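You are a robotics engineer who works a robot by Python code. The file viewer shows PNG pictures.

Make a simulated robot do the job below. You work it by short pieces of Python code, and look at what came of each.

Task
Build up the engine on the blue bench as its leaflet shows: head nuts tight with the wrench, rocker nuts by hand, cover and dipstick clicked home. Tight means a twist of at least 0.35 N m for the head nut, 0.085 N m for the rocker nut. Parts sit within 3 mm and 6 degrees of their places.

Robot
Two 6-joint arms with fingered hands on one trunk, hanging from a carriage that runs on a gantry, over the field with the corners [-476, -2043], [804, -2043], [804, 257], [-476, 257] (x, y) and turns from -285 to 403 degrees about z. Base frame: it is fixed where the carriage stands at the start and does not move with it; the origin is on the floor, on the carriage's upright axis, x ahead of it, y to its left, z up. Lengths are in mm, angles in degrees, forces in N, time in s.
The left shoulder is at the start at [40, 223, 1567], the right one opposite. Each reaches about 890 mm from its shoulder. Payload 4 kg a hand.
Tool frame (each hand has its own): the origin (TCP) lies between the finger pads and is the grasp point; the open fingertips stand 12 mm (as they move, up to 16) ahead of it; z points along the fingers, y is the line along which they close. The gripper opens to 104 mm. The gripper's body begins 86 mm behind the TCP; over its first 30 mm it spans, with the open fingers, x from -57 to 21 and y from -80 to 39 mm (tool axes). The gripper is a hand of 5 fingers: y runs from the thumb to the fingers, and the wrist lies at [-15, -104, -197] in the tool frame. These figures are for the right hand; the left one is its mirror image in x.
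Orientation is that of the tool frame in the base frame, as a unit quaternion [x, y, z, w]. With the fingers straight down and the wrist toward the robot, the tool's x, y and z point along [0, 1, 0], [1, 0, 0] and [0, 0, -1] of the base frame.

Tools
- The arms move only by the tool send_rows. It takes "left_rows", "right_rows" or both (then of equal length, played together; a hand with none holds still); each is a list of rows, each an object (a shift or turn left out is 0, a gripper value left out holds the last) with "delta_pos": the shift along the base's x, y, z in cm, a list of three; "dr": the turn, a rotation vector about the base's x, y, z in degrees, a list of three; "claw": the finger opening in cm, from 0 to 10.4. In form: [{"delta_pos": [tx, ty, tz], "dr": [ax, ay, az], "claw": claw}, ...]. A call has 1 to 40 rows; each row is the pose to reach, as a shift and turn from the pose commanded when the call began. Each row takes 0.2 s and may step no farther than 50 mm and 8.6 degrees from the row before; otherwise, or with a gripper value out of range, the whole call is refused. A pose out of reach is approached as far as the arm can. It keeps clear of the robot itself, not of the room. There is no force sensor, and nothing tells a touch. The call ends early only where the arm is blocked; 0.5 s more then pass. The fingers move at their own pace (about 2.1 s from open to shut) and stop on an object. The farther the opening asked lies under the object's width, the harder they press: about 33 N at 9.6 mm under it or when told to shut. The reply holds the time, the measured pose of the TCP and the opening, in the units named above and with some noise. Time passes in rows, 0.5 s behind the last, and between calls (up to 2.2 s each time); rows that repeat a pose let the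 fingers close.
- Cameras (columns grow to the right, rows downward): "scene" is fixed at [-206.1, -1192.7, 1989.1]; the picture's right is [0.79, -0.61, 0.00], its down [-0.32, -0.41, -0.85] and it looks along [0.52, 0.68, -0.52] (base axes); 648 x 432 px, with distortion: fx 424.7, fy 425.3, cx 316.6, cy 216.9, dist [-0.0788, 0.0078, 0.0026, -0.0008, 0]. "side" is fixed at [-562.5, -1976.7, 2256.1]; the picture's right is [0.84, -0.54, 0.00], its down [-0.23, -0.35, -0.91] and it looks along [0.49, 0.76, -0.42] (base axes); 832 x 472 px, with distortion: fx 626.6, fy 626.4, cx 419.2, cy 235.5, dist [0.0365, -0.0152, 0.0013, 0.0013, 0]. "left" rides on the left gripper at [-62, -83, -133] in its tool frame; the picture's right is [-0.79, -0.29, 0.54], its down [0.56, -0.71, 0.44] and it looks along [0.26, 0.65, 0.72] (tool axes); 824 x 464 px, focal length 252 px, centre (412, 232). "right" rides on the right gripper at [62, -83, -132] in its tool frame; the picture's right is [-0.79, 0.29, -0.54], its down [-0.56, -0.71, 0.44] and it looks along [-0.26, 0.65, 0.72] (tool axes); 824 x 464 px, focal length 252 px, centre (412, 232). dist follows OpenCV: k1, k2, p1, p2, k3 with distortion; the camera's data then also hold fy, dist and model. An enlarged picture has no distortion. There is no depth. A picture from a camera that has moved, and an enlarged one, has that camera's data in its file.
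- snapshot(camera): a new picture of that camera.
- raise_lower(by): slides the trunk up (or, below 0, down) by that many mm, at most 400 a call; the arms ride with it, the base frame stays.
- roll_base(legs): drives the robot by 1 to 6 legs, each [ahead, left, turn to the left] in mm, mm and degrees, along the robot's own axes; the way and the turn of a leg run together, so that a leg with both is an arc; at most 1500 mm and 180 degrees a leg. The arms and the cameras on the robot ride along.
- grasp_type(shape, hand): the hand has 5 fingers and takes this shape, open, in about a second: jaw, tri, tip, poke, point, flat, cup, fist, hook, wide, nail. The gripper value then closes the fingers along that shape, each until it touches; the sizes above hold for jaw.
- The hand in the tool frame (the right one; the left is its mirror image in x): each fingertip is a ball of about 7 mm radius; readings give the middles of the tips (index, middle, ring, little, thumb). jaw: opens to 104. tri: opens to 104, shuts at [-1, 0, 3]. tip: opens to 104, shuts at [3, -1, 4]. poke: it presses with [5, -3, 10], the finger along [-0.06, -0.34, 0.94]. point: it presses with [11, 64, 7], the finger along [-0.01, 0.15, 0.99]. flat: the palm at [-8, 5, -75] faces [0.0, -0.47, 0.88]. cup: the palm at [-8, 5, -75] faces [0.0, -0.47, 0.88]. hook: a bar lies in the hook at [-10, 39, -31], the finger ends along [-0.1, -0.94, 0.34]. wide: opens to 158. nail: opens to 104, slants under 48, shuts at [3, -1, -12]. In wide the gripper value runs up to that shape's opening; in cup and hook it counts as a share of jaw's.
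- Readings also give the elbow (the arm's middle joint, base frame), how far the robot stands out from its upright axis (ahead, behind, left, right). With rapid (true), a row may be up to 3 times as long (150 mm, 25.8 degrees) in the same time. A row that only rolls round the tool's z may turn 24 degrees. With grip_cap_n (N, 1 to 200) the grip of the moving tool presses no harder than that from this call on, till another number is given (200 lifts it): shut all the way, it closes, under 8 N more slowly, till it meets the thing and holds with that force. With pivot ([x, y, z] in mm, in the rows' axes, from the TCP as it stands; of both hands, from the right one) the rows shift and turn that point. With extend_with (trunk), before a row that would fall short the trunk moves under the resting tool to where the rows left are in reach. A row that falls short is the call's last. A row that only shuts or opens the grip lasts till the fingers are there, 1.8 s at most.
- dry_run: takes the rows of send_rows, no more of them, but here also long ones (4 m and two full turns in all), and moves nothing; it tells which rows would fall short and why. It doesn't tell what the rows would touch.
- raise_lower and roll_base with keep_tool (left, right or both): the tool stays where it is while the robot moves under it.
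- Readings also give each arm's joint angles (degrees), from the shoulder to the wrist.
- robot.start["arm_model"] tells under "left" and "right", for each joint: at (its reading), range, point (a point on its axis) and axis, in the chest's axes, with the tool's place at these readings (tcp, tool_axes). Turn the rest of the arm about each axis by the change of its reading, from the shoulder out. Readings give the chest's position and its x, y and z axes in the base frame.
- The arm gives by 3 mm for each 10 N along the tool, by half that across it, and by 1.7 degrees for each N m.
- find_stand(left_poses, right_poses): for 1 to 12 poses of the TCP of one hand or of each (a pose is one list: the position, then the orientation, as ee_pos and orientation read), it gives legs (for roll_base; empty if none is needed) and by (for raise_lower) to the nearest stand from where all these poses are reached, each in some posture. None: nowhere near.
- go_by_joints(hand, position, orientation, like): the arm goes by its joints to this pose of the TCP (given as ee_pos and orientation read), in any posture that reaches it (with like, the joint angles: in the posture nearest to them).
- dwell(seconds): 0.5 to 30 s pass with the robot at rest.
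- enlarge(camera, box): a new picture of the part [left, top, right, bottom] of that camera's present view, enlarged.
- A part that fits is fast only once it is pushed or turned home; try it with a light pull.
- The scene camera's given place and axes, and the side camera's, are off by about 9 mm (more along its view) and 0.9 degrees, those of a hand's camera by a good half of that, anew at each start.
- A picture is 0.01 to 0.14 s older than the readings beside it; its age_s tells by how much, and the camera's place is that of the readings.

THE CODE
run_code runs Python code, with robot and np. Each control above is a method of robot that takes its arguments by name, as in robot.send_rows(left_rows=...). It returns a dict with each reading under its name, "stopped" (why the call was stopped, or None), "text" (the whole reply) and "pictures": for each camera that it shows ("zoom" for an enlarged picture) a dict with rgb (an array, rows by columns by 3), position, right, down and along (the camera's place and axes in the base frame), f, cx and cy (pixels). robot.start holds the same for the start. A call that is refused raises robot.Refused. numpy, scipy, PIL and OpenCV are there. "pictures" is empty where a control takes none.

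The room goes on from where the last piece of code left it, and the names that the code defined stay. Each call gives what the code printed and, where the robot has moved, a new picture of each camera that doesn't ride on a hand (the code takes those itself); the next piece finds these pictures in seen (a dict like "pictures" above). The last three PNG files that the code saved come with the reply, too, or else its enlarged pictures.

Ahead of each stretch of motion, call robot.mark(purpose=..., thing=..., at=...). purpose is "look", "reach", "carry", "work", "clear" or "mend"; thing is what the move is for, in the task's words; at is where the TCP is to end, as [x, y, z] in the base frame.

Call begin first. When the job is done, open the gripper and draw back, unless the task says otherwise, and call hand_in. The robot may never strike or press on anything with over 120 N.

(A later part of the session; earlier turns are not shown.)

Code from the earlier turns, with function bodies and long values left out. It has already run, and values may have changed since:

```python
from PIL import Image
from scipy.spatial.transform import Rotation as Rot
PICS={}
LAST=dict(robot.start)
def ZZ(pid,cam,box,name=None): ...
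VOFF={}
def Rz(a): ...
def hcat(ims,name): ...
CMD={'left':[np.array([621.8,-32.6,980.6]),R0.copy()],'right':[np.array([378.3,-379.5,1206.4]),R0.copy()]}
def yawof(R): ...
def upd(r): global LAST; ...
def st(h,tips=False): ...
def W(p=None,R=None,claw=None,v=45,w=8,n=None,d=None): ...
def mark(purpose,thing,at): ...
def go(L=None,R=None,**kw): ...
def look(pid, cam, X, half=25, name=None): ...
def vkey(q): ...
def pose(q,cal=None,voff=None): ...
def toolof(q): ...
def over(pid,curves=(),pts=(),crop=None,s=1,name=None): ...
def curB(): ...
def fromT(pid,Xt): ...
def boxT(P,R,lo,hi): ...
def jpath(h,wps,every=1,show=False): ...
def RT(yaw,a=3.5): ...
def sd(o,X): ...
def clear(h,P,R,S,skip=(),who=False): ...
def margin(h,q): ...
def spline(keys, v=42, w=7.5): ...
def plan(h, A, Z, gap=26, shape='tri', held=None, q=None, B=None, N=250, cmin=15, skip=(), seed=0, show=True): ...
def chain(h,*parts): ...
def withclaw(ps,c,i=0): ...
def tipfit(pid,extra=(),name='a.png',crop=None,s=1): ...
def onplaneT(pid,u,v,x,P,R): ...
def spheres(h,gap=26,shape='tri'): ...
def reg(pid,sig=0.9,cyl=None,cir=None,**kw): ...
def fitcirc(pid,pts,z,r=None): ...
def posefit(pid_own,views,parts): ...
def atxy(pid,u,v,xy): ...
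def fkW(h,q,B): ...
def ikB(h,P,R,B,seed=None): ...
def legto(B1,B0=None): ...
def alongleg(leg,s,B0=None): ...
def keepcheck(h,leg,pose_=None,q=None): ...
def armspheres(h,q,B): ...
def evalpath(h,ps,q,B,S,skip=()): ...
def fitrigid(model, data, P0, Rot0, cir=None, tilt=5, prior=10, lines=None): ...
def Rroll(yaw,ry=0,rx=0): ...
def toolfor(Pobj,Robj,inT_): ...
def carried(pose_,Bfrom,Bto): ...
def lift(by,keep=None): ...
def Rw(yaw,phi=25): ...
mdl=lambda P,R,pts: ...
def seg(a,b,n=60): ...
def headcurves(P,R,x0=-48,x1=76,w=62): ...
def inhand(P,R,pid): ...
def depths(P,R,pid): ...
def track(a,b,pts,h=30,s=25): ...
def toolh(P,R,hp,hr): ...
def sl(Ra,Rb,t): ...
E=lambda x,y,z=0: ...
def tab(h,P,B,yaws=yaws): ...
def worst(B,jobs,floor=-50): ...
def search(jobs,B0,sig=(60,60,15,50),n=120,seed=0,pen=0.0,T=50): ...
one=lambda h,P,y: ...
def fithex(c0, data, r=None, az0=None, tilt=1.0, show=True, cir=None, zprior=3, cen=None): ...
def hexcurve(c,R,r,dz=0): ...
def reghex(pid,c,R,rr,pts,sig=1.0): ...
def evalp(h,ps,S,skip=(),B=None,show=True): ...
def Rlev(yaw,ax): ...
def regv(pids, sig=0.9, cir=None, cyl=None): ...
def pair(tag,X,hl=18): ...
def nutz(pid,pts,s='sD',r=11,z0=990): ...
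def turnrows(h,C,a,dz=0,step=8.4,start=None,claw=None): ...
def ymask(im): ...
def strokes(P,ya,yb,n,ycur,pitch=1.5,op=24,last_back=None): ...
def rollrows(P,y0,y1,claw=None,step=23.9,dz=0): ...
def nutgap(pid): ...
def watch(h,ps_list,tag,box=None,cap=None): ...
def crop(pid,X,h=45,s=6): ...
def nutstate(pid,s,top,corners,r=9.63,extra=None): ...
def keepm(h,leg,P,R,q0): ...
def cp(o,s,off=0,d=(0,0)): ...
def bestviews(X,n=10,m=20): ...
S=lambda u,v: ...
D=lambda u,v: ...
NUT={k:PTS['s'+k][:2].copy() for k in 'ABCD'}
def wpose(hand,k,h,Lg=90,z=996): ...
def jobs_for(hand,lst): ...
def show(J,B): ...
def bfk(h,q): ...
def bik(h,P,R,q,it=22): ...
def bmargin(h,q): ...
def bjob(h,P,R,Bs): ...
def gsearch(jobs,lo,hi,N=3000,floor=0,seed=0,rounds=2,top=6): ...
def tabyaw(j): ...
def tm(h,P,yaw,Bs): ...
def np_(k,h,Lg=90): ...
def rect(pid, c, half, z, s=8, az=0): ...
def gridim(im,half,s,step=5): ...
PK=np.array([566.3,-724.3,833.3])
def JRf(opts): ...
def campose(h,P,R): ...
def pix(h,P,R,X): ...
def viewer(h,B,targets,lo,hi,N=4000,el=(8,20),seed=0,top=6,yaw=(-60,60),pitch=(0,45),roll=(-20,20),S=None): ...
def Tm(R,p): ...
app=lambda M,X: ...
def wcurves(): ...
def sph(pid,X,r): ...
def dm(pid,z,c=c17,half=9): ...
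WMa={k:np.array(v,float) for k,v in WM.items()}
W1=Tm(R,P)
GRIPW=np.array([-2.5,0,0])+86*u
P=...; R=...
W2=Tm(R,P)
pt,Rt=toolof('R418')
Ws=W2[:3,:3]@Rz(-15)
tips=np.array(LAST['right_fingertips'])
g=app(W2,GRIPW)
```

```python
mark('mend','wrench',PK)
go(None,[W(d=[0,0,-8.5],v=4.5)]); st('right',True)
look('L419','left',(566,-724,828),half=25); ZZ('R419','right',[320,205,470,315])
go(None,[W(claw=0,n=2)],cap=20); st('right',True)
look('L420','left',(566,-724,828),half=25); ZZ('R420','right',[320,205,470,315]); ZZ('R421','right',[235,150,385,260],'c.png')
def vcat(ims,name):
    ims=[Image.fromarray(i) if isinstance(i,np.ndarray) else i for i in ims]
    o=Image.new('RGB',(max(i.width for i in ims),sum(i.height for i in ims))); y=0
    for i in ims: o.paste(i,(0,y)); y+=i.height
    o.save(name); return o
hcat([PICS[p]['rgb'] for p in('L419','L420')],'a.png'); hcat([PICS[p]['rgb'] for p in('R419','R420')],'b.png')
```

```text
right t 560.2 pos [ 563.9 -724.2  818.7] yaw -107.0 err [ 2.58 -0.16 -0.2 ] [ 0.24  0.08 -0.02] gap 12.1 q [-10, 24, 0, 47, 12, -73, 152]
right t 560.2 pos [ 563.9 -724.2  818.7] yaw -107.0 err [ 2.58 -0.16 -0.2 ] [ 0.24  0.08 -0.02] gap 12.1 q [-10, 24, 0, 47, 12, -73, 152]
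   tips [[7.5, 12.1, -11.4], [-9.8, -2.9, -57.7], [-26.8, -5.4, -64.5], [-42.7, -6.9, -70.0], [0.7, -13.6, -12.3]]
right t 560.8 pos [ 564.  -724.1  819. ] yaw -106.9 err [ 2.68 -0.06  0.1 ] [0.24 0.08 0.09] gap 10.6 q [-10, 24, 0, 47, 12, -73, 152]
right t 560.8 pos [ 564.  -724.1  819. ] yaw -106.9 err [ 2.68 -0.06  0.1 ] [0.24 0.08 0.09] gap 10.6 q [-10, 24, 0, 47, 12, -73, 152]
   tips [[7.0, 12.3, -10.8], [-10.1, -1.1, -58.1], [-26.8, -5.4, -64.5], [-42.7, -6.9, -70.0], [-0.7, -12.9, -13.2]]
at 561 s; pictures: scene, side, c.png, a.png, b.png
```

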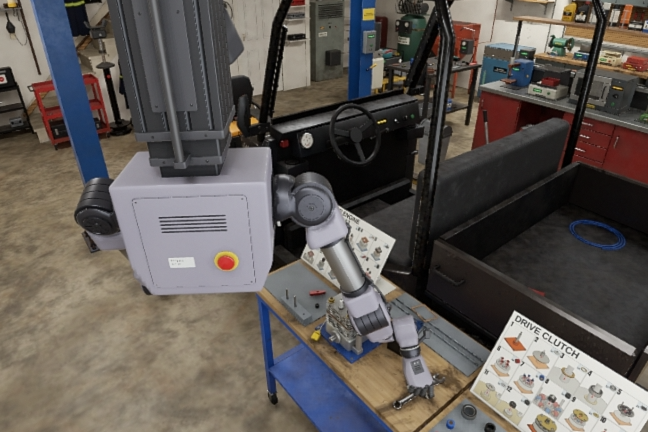

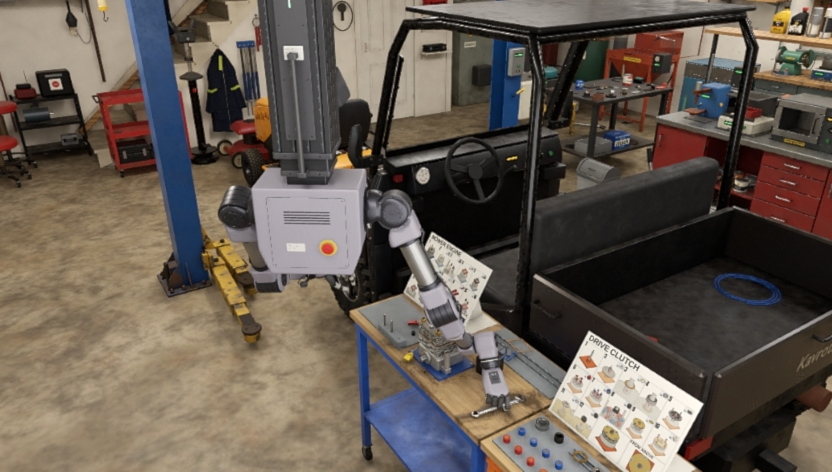

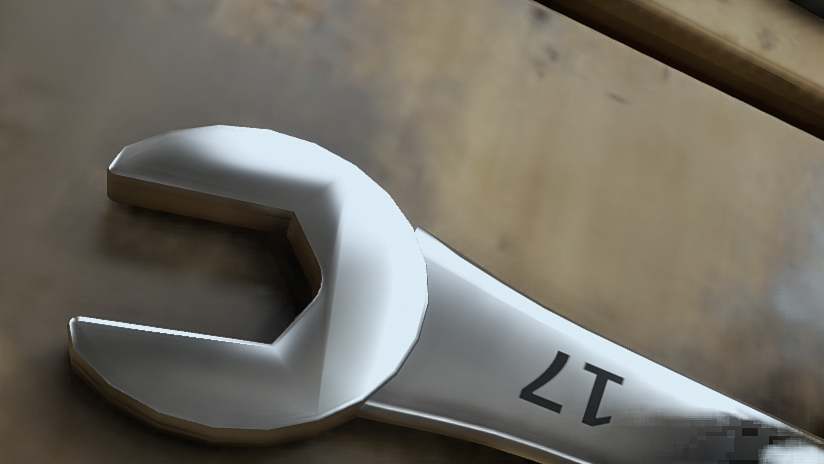

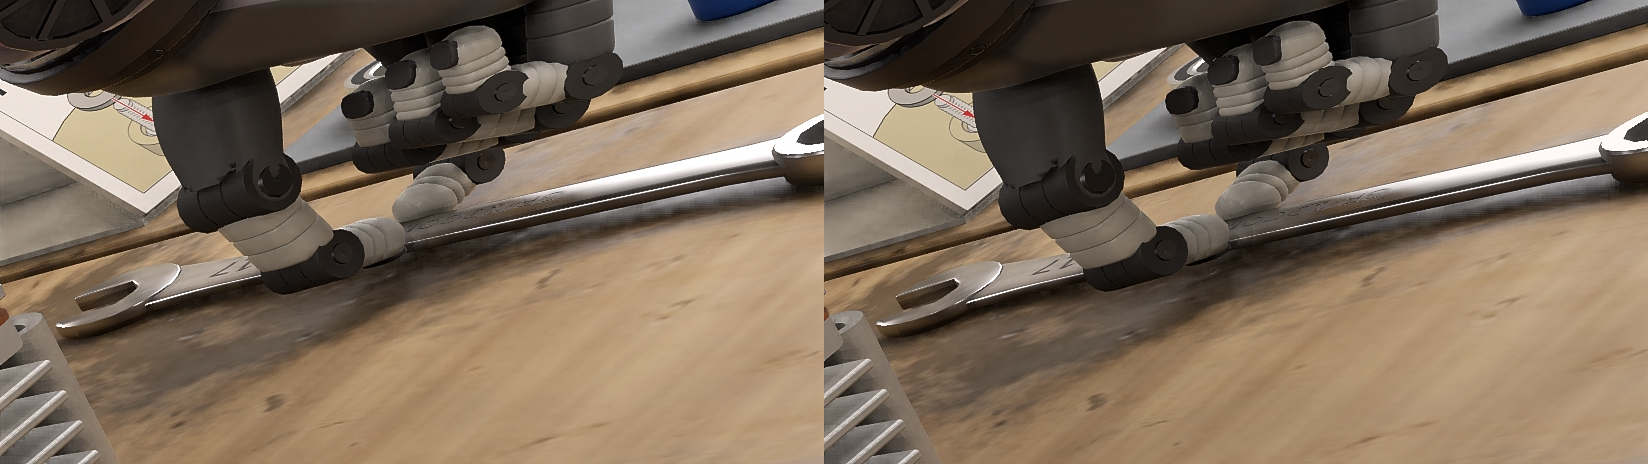

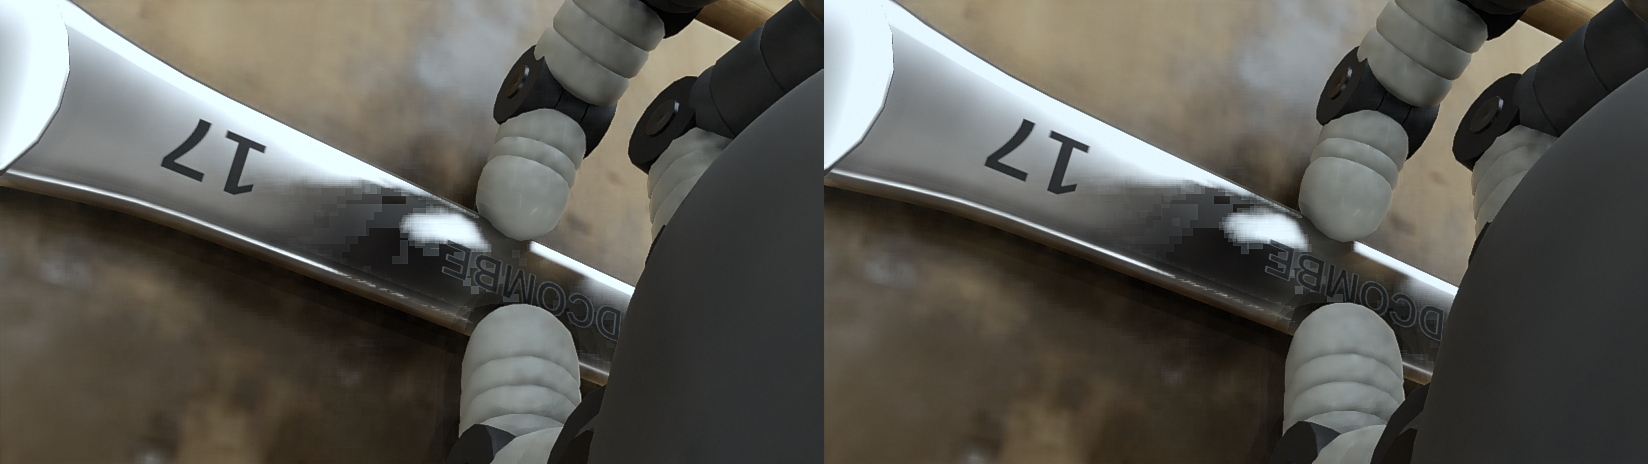

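```python
mark('carry','wrench',np_('D',-41))
go(None,[W(d=[0,0,18],v=6)]); st('right',True)
look('L422','left',(566,-724,828),half=25,name='a.png'); ZZ('R422','right',[320,205,470,315],'b.png'); ZZ('R423','right',[235,150,385,260],'c.png')
print(track(PICS['R421']['rgb'],PICS['R423']['rgb'],[(110,167),(294,212),(273,344),(77,318),(575,388)],h=20,s=60))
```

```text
right t 561.9 pos [ 562.2 -724.6  836.3] yaw -107.0 err [ 0.88 -0.56 -0.6 ] [ 0.13  0.1  -0.02] gap 8.4 q [-14, 26, 0, 56, 14, -78, 153]
right t 561.9 pos [ 562.2 -724.6  836.3] yaw -107.0 err [ 0.88 -0.56 -0.6 ] [ 0.13  0.1  -0.02] gap 8.4 q [-14, 26, 0, 56, 14, -78, 153]
   tips [[6.4, 9.0, -13.8], [-9.5, -3.0, -58.8], [-26.8, -5.4, -64.5], [-42.7, -6.9, -70.0], [-0.9, -14.4, -10.9]]
Traceback (most recent call last):
  File "code278", line 5, in <module>
    print(track(PICS['R421']['rgb'],PICS['R423']['rgb'],[(110,167),(294,212),(273,344),(77,318),(575,388)],h=20,s=60))
          ~~~~~^^^^^^^^^^^^^^^^^^^^^^^^^^^^^^^^^^^^^^^^^^^^^^^^^^^^^^^^^^^^^^^^^^^^^^^^^^^^^^^^^^^^^^^^^^^^^^^^^^^^^^
  File "code142", line 9, in track
    T=cv2.cvtColor(a[v-h:v+h,u-h:u+h],cv2.COLOR_RGB2GRAY); I=cv2.cvtColor(b[max(0,v-h-s):v+h+s,u-h-s:u+h+s],cv2.COLOR_RGB2GRAY)
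                                                             ~~~~~~~~~~~~^^^^^^^^^^^^^^^^^^^^^^^^^^^^^^^^^^^^^^^^^^^^^^^^^^^^^^
cv2.error: OpenCV(4.12.0) /io/opencv/modules/imgproc/src/color.cpp:199: error: (-215:Assertion failed) !_src.empty() in function 'cvtColor'
at 562 s; pictures: scene, side, a.png, b.png, c.png
```

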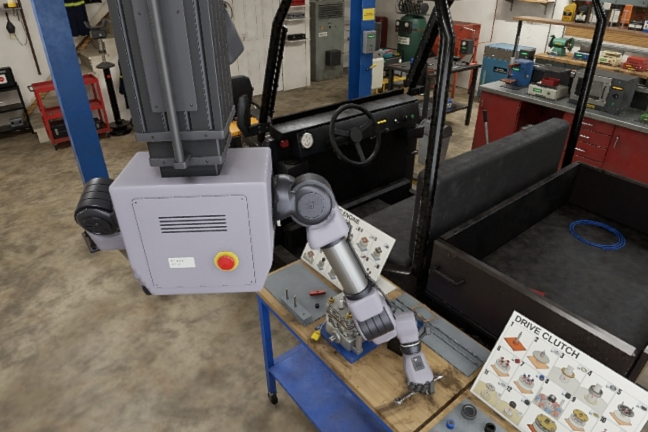

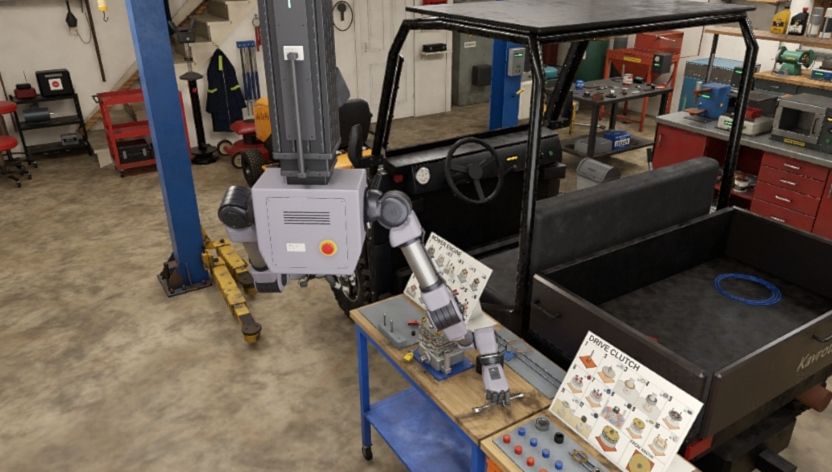

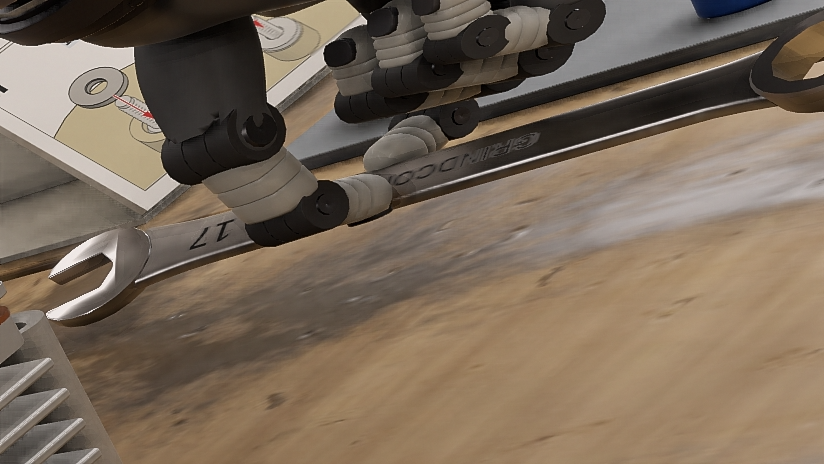

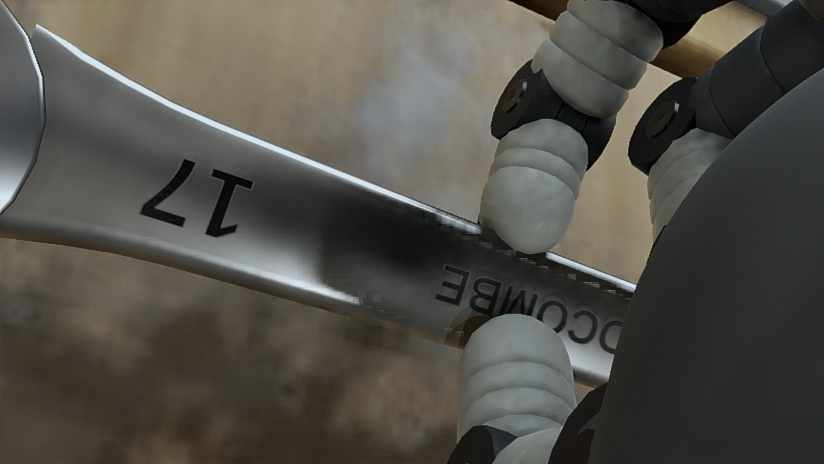

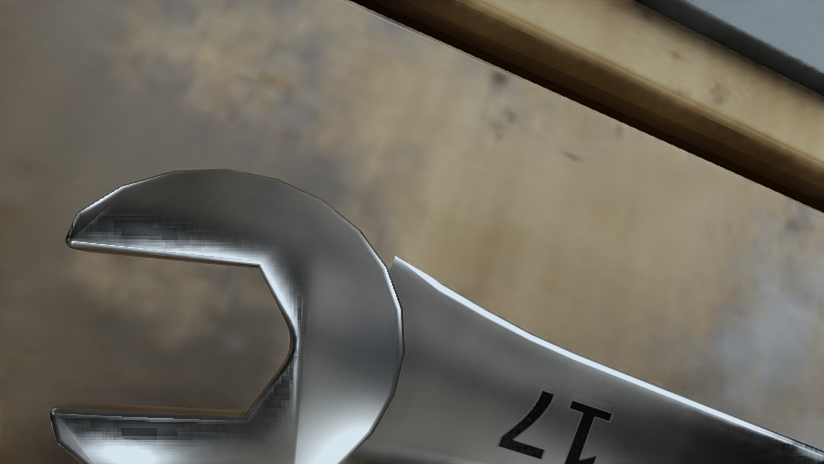

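```python
look('L424','left',(480,-712,860),half=12,name='a.png')
look('S424','scene',(566,-724,835),half=45,name='b.png')
look('D424','side',(566,-724,835),half=45,name='c.png')
print(track(PICS['L405']['rgb'],PICS['L422']['rgb'],[(700,30),(130,200),(60,60)],h=15,s=20))
```

```text
[(-1, 0, 0.99), (0, 0, 1.0), (-20, -20, 0.47)]
at 562 s; pictures: a.png, b.png, c.png
```

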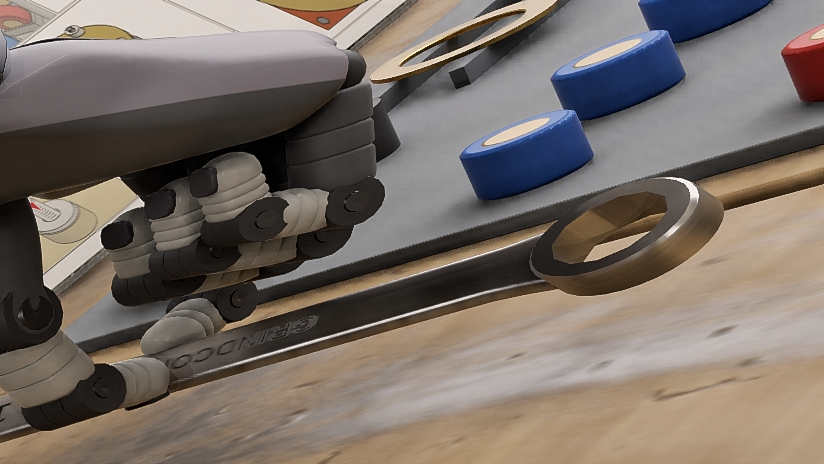

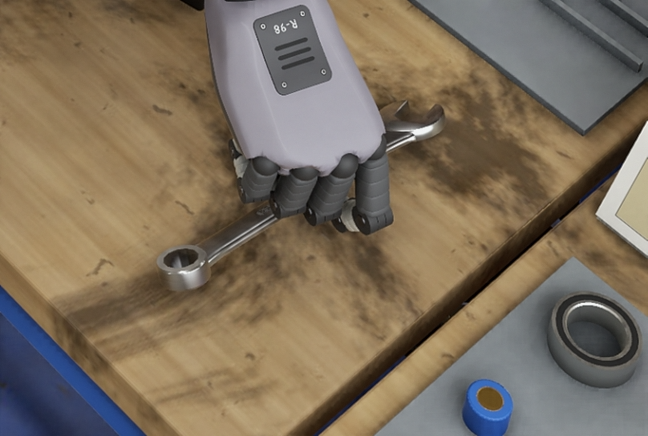

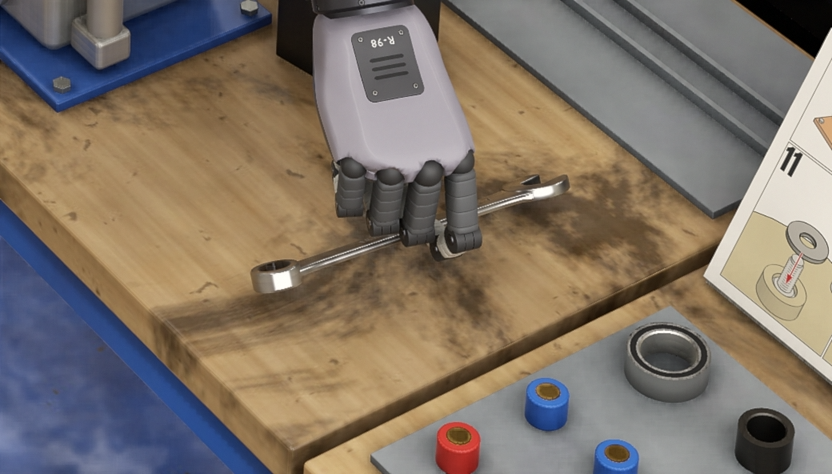

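```python
def samev(pid,ref):
    pose(PICS[pid]); pose(PICS[ref]); p0,R0_=pose(PICS[ref]); q=PICS[pid]; VOFF.pop(q['vk'],None); p1,R1=pose(q)
    VOFF[q['vk']]=np.r_[p0-p1,Rot.from_matrix(R0_@R1.T).as_rotvec()]
samev('L422','L405')
P,R=fitrigid(WMa,{'R423':dict(tipR=(70,243),inR=(260,265),inL=(247,414),tipL=(54,412)),'L422':dict(tipL=(47,312),tipR=(49,277)),'L424':dict(ring=(609,228)),'S424':dict(ring=(179,259)),'D424':dict(ring=(274,267))},W2[:3,3]+[0,0,10],W2[:3,:3],tilt=60)
W3=Tm(R,P); pt,Rt=toolof('R423')
def shaftinfo(Wm,pt,Rt):
    Ws=Wm[:3,:3]@Rz(-15); print('az %.1f roll %.1f pitch %.1f'%(np.degrees(np.arctan2(Ws[1,0],Ws[0,0])),np.degrees(np.arcsin(Ws[2,1])),np.degrees(np.arcsin(Ws[2,0]))))
    tips=np.array(LAST['right_fingertips']); g=app(Wm,GRIPW); print('grip point',g,'in tool',Rt.T@(g-pt))
    for t in tips[[0,4]]: print('  tip in shaft frame',Ws.T@(pt+Rt@t-g))
shaftinfo(W3,pt,Rt)
over('L422',[app(W3,c) for c in wcurves()],name='a.png'); over('R422',[app(W3,c) for c in wcurves()],name='b.png')
Image.fromarray(PICS['L422']['rgb']).crop((290,100,490,260)).resize((1000,800),Image.BICUBIC).save('c.png')
```

```text
origin [ 652.93 -725.27  837.99] yaw 10.26 up [ 4.67 28.73] res [-0.7  0.8  0.6 -1.7 -0.3  2.7 -0.  -3.7  0.1 -0.1  0.3  0.8  2.7  0.1  0.5 -1.  -0.9 -1.3]
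az -2.9 roll -30.3 pitch -3.7
grip point [ 564.81 -721.36  844.05] in tool [ 2.35 -3.95 -8.19]
  tip in shaft frame [  0.46 -14.54  -1.97]
  tip in shaft frame [-0.8   8.08  7.83]
at 562 s; pictures: a.png, b.png, c.png
```

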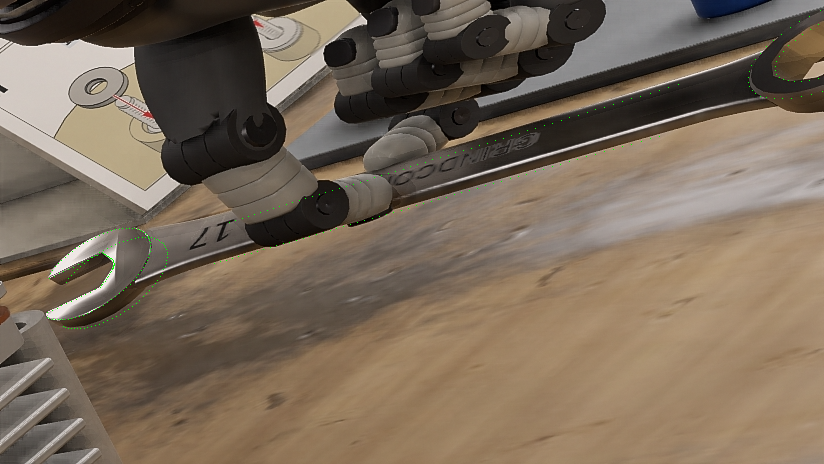

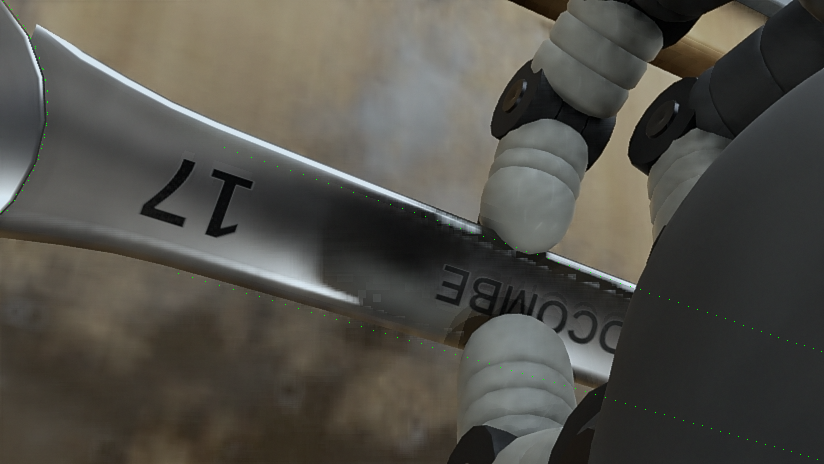

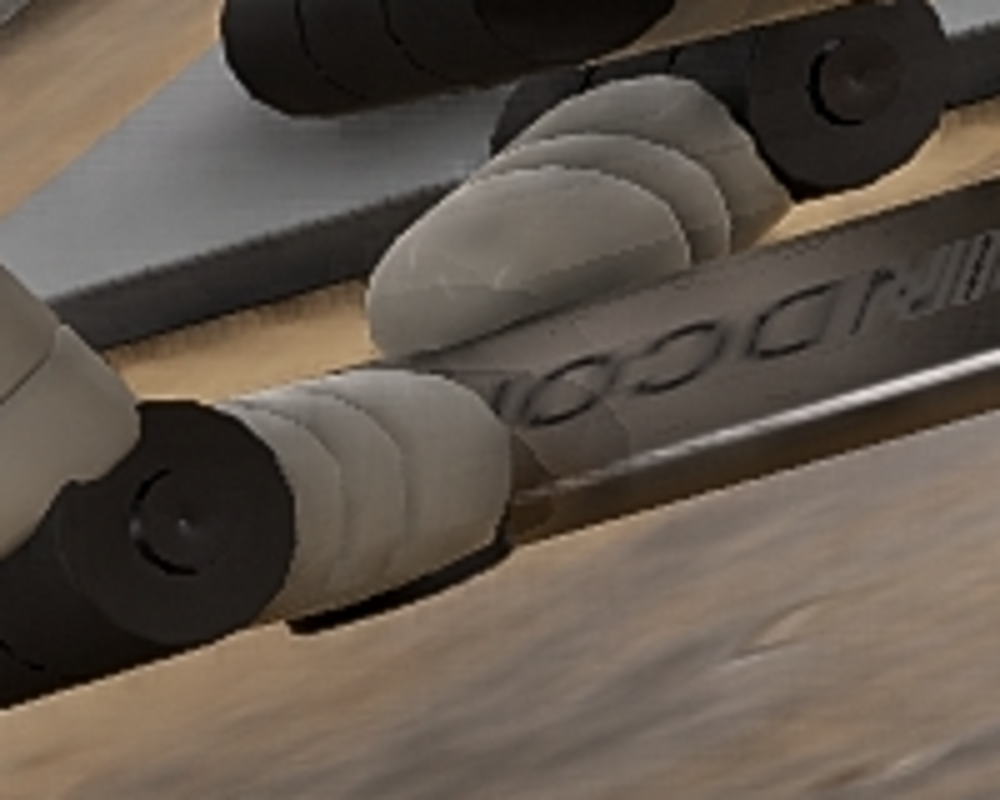

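```python
HW=np.linalg.inv(Tm(Rt,pt))@W3
def wtool(seat,h,H=None,pitch=0,roll=0):
    # tool pose for a level wrench with its seat at 'seat' and the handle toward h
    Rw=Rz(h+180)@Rot.from_euler('yx',[-pitch,roll],degrees=True).as_matrix()@Rz(15)
    M=Tm(Rw,seat)@np.linalg.inv(HW if H is None else H); return M[:3,3],M[:3,:3]
B=curB()
p,R=wtool([653,-725.3,846],177); print(p,yawof(R),R[:,2],ikB('right',p,R,B))
p,R=wtool([653.5,-738,830],170.5); print('putback',p,yawof(R),ikB('right',p,R,B))
for k,hs in [('D',(-40,-75,-110,-140)),('C',(-5,-40,-64,-100,-135)),('B',(138,110,79,50,20)),('A',(127,100,68,45,22))]:
    for h in hs:
        p,R=wtool([*NUT[k],988.5],h); print(k,h,p.round(0),round(yawof(R)),ikB('right',p,R,B))
```

```text
[ 562.05 -719.76  837.12] -109.16432350060356 [ 0.09  0.5  -0.86] (np.float64(23.9), array([-32.,  35.,   0.,  68.,  46., -50., 144.]))
putback [ 563.76 -722.2   821.12] -115.6643235006035 (np.float64(22.1), array([-28.,  34.,   0.,  62.,  48., -49., 146.]))
D -40 [ 570. -505.  980.] 34 (np.float64(26.5), array([-21.,  32.,   0., 103.,  24., -76.,  27.]))
D -75 [ 524. -534.  980.] -1 (np.float64(25.7), array([-32.,  33.,   0., 110.,  21., -76.,  67.]))
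D -110 [ 469. -531.  980.] -36 (np.float64(23.8), array([-37.,  26.,   0., 116.,  15., -83., 101.]))
D -140 [ 431. -504.  980.] -66 (np.float64(21.1), array([-35.,  14.,   0., 119.,   8., -90., 126.]))
C -5 [ 664. -455.  980.] 69 (np.float64(27.9), array([ -1.,  30.,   0.,  84.,  29., -76., -19.]))
C -40 [ 642. -505.  980.] 34 (np.float64(23.6), array([-12.,  37.,   0.,  90.,  30., -74.,  21.]))
C -64 [ 612. -529.  980.] 10 (np.float64(21.7), array([-21.,  39.,   0.,  97.,  30., -73.,  50.]))
C -100 [ 556. -536.  980.] -26 (np.float64(22.6), array([-30.,  38.,   0., 106.,  27., -77.,  91.]))
C -135 [ 508. -510.  980.] -61 (np.float64(24.4), array([-31.,  29.,   0., 113.,  21., -87., 125.]))
B 138 [ 506. -289.  980.] -148 (-99, None)
B 110 [ 543. -264.  980.] -176 (-99, None)
B 79 [ 591. -261.  980.] 153 (np.float64(19.0), array([  16.,    4.,    0.,   75.,   11.,  -88., -101.]))
B 50 [ 632. -281.  980.] 124 (np.float64(24.6), array([ 19.,   9.,   0.,  69.,  14., -83., -75.]))
B 20 [ 659. -320.  980.] 94 (np.float64(30.0), array([ 18.,  14.,   0.,  68.,  16., -80., -47.]))
A 127 [ 447. -277.  980.] -159 (-99, None)
A 100 [ 486. -261.  980.] 174 (np.float64(5.2), array([   5.,   -9.,    0.,   89.,   -1.,  -94., -120.]))
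A 68 [ 536. -266.  980.] 142 (np.float64(12.5), array([ 10.,  -2.,   0.,  83.,   5., -89., -89.]))
A 45 [ 566. -287.  980.] 119 (np.float64(17.7), array([ 11.,   3.,   0.,  81.,   8., -86., -67.]))
A 22 [ 586. -317.  980.] 96 (np.float64(22.4), array([  9.,   8.,   0.,  82.,  10., -84., -44.]))
at 562 s; pictures: none, as the robot has not moved
```

```python
CMD['right'][0]=pt.copy()
def wpath(keys,H=None,v=42,w=7.5):
    # keys: wrench poses (4x4) of the grip point frame; returns tool rows
    H=HW if H is None else H; G=Tm(np.eye(3),GRIPW); cur=Tm(CMD['right'][1],CMD['right'][0])@H@G
    ks=[(cur[:3,3],cur[:3,:3])]+[((K@G)[:3,3],K[:3,:3]) for K in keys]
    out=[]
    for p,R,_ in spline(ks,v,w):
        M=Tm(R,p)@np.linalg.inv(G)@np.linalg.inv(H); out.append((M[:3,3],M[:3,:3],None))
    return out
def wpose_(seat,h,pitch=0,roll=0): return Tm(Rz(h+180)@Rot.from_euler('yx',[-pitch,roll],degrees=True).as_matrix()@Rz(15),seat)
ps=wpath([wpose_([653,-725.3,854],177)],w=6.5)
evalp('right',ps,spheres('right',10,'tip'))
go(None,ps); st('right',True)
look('L425','left',(566,-724,845),half=25,name='a.png'); ZZ('R425','right',[320,205,470,315],'b.png'); ZZ('R426','right',[235,170,385,280],'c.png')
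```

```text
[ 562. -724.  838.] -107 m 14 step 6 (np.float64(-0.8), 'bench') [-19.  28.   0.  62.  20. -74. 154.]
[ 562. -723.  839.] -108 m 15 step 6 (np.float64(-0.4), 'bench') [-24.  30.   0.  66.  26. -69. 153.]
[ 562. -722.  841.] -108 m 16 step 6 (np.float64(0.2), 'bench') [-28.  32.   0.  69.  33. -63. 152.]
[ 562. -721.  843.] -108 m 18 step 7 (np.float64(1.0), 'bench') [-31.  35.   0.  71.  39. -57. 150.]
[ 562. -720.  845.] -109 m 22 step 7 (np.float64(2.0), 'bench') [-34.  36.   0.  71.  47. -50. 146.]
min margin 14.5 max step 7 min clear -0.8
right t 563.4 pos [ 561.6 -719.2  846.5] yaw -109.3 err [-0.45  0.56  1.38] [ 0.14 -0.25 -0.28] gap 7.1 q [-34, 36, 0, 71, 46, -50, 146]
right t 563.4 pos [ 561.6 -719.2  846.5] yaw -109.3 err [-0.45  0.56  1.38] [ 0.14 -0.25 -0.28] gap 7.1 q [-34, 36, 0, 71, 46, -50, 146]
   tips [[6.4, 9.0, -13.8], [-9.5, -3.0, -58.8], [-26.8, -5.4, -64.5], [-42.7, -6.9, -70.0], [-0.9, -14.4, -10.9]]
at 563 s; pictures: scene, side, a.png, b.png, c.png
```

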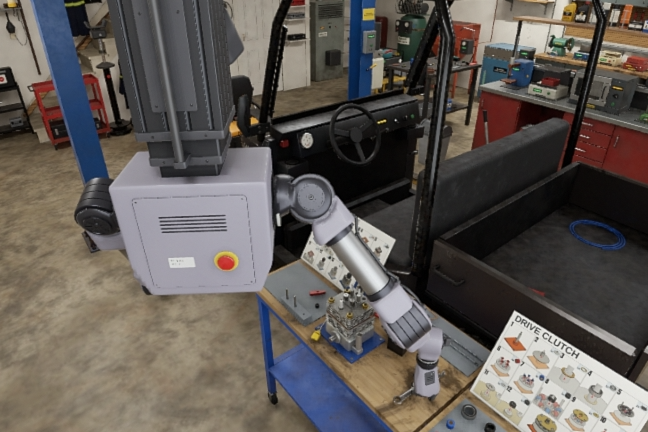

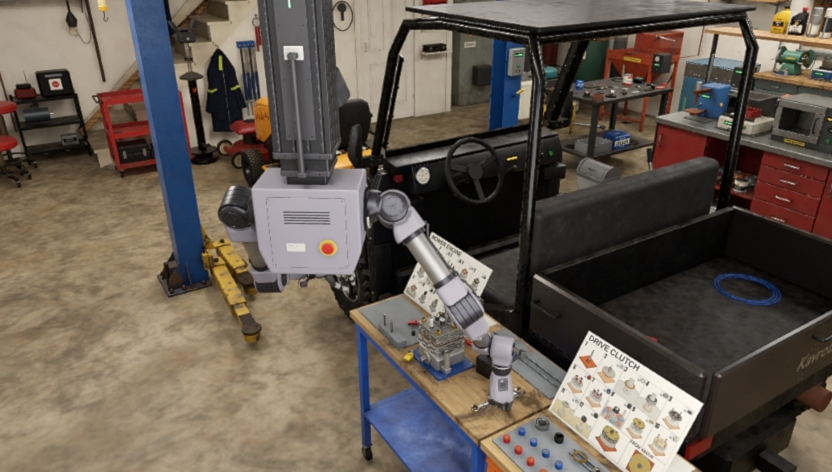

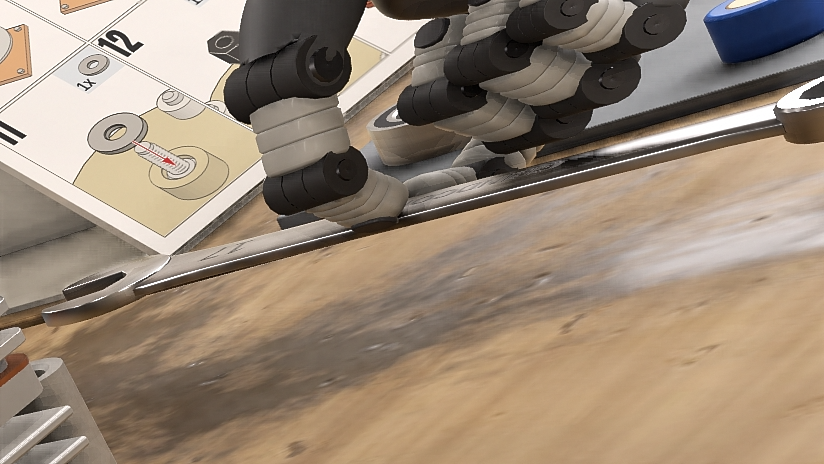

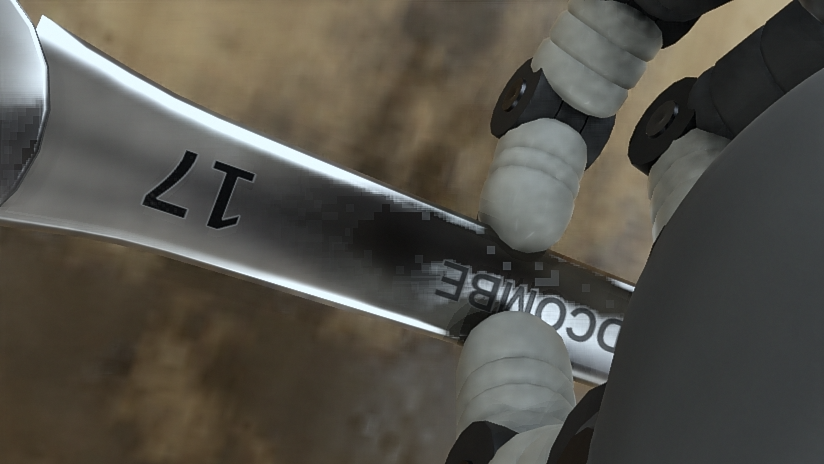

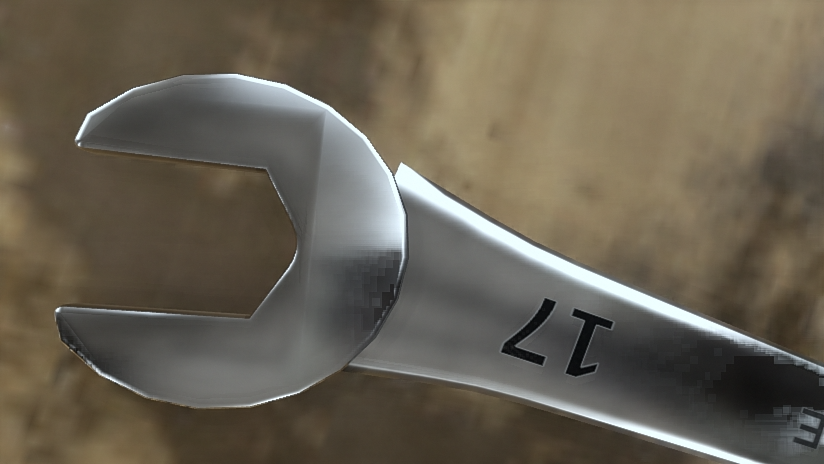

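```python
upd(robot.dwell(seconds=3)); st('right',True)
look('L427','left',(566,-724,845),half=25,name='a.png'); ZZ('R427','right',[320,205,470,315],'b.png'); ZZ('R428','right',[235,170,385,280],'c.png')
print(track(PICS['R426']['rgb'],PICS['R428']['rgb'],[(80,145),(267,168),(249,317),(60,308),(560,345)],h=18,s=35))
print(track(PICS['L425']['rgb'],PICS['L427']['rgb'],[(48,320),(165,260),(380,215),(785,125),(700,30)],h=15,s=22))
```

```text
right t 566.4 pos [ 561.4 -719.1  846.1] yaw -109.4 err [-0.65  0.66  0.98] [ 0.05 -0.12 -0.25] gap 5.6 q [-34, 36, 0, 71, 46, -50, 146]
   tips [[7.5, 10.8, -10.6], [-9.5, -3.0, -58.8], [-26.8, -5.4, -64.5], [-42.7, -6.9, -70.0], [0.7, -13.3, -12.2]]
[(20, -21, 0.87), (16, -20, 0.59), (12, -26, 0.77), (11, -30, 0.53), (6, -19, 0.72)]
[(-14, 4, 0.63), (-1, 0, 0.54), (4, -2, 0.98), (0, 0, 0.66), (0, 1, 0.97)]
at 566 s; pictures: scene, side, a.png, b.png, c.png
```

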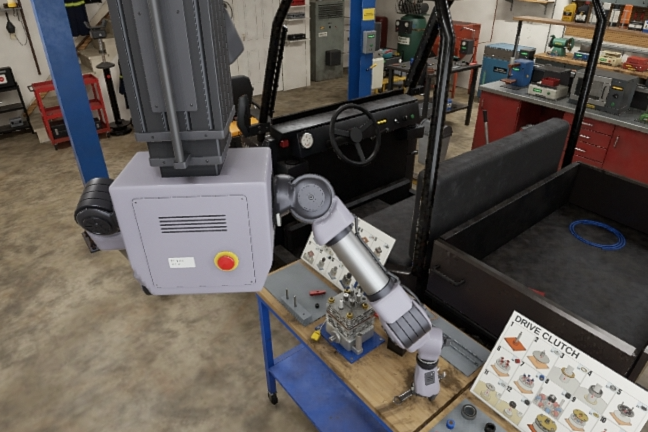

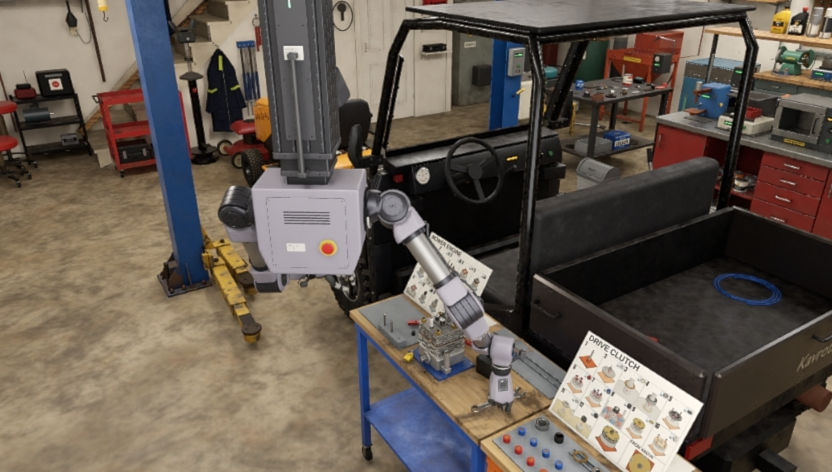

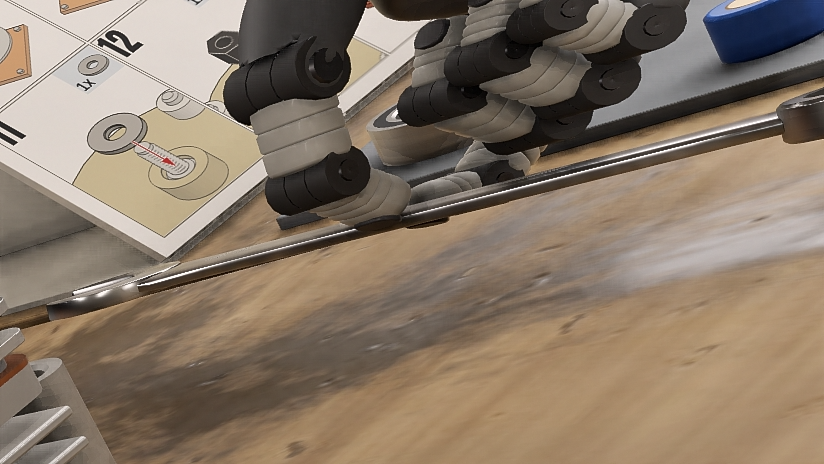

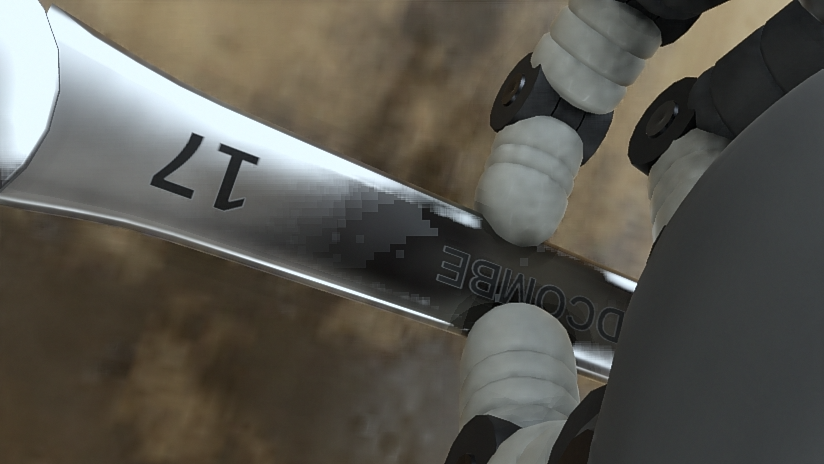

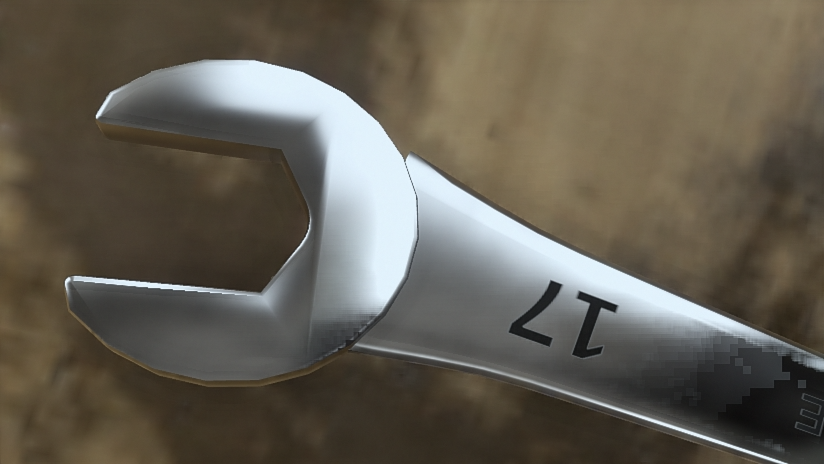

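```python
look('L429','left',(480,-712,860),half=12,name='a.png')
S_=look('S429','scene',(566,-724,850),half=45); D_=look('D429','side',(566,-724,850),half=45); hcat([S_['rgb'],D_['rgb']],'b.png')
Image.fromarray(PICS['L427']['rgb']).crop((310,120,530,270)).resize((1100,750),Image.BICUBIC).save('c.png')
```

```text
at 566 s; pictures: a.png, b.png, c.png
```

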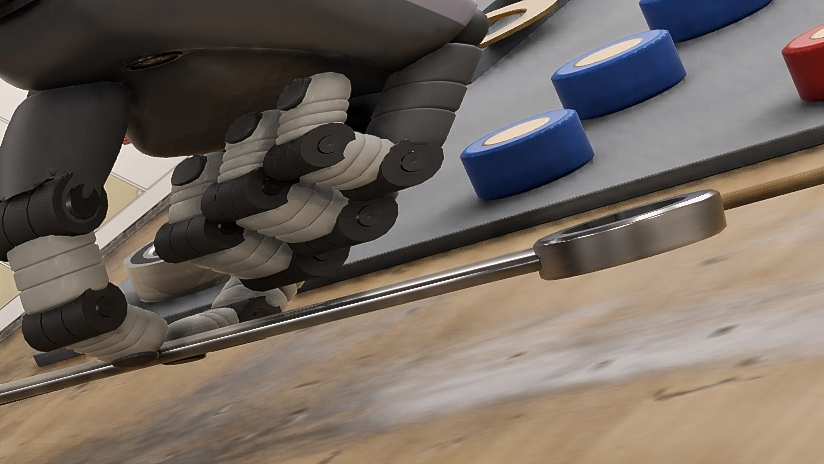

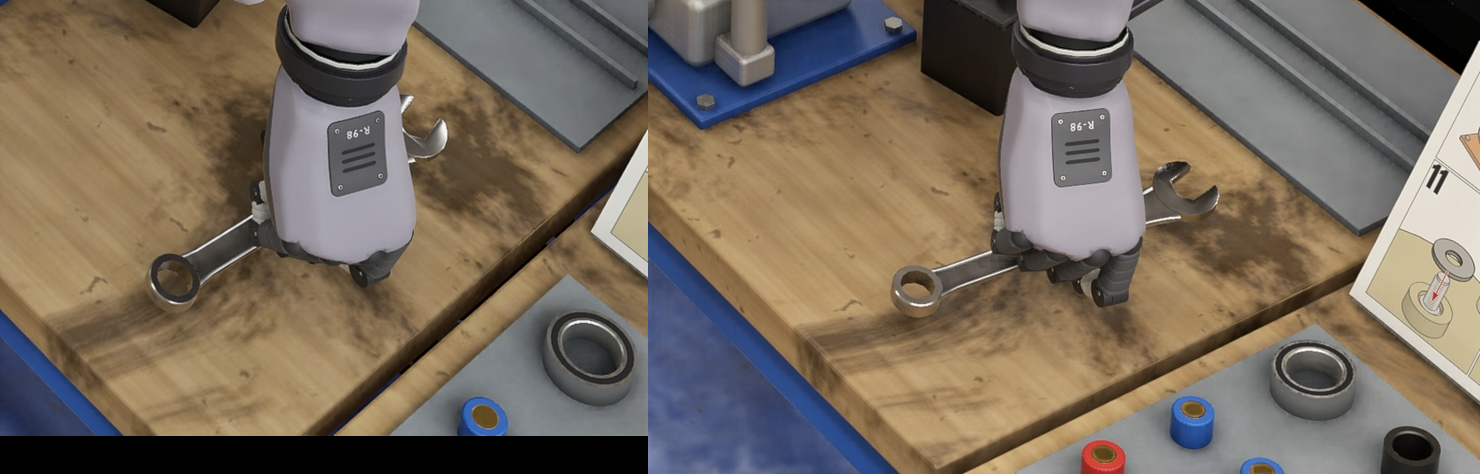

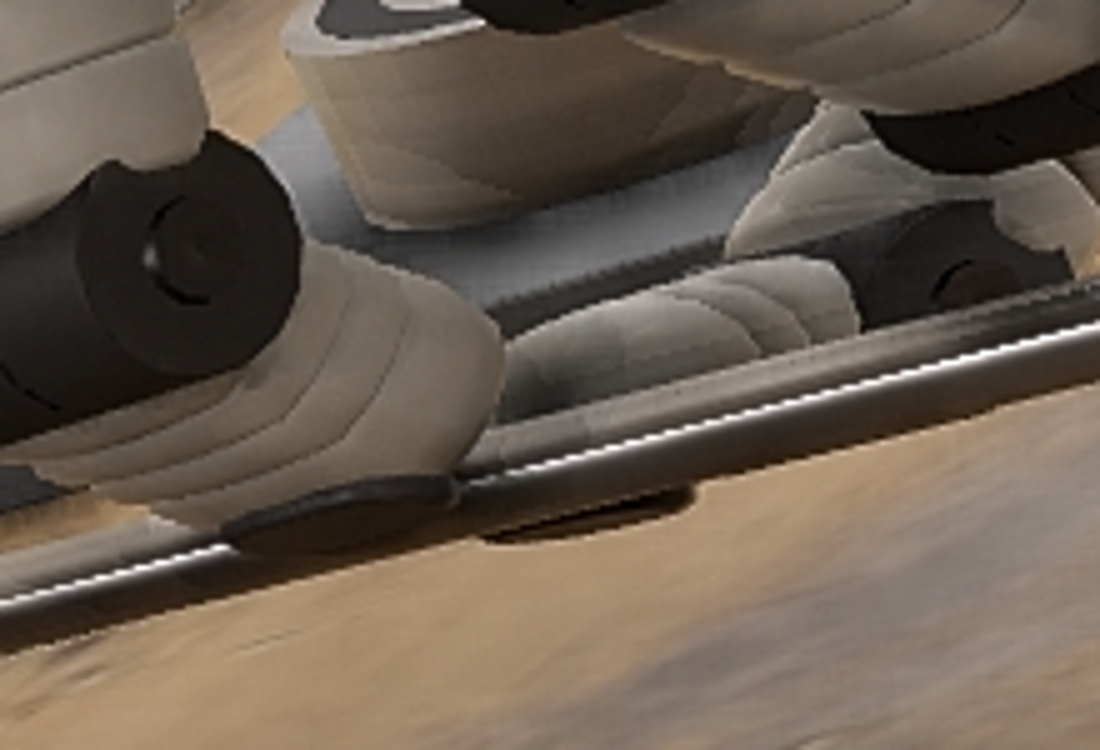

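```python
samev('L427','L405')
P,R=fitrigid(WMa,{'R428':dict(tipR=(98,118),inR=(283,149),inL=(262,293),tipL=(71,277)),'L429':dict(ring=(633,214)),'S429':dict(ring=(173,279)),'D429':dict(ring=(917-648,281),tipL=(1189-648,165),tipR=(1216-648,186))},np.array([653,-725,854.]),wpose_([0,0,0],177)[:3,:3],tilt=60)
W4=Tm(R,P); pt,Rt=toolof('R428'); shaftinfo(W4,pt,Rt)
tips=np.array(LAST['right_fingertips']); Tw=[pt+Rt@t for t in tips[[0,4]]]
over('L427',[app(W4,c) for c in wcurves()]+[(sph('L427',X,7),(255,0,0)) for X in Tw],name='a.png'); over('R427',[app(W4,c) for c in wcurves()]+[(sph('R427',X,7),(255,0,0)) for X in Tw],name='b.png')
```

```text
origin [ 651.67 -730.38  852.25] yaw 9.79 up [ -1.18 -10.67] res [ 0.6  1.4  0.3 -2.   0.1  1.  -0.1 -0.4 -4.8  0.1  2.   0.1  0.7  3.2  2.3 -0.1 -0.7 -2.1]
az -5.0 roll 10.8 pitch 0.3
grip point [ 563.53 -723.37  851.74] in tool [ 2.67 -1.84 -6.87]
  tip in shaft frame [  1.83 -13.89  -0.91]
  tip in shaft frame [0.29 9.13 8.95]
at 566 s; pictures: a.png, b.png
```

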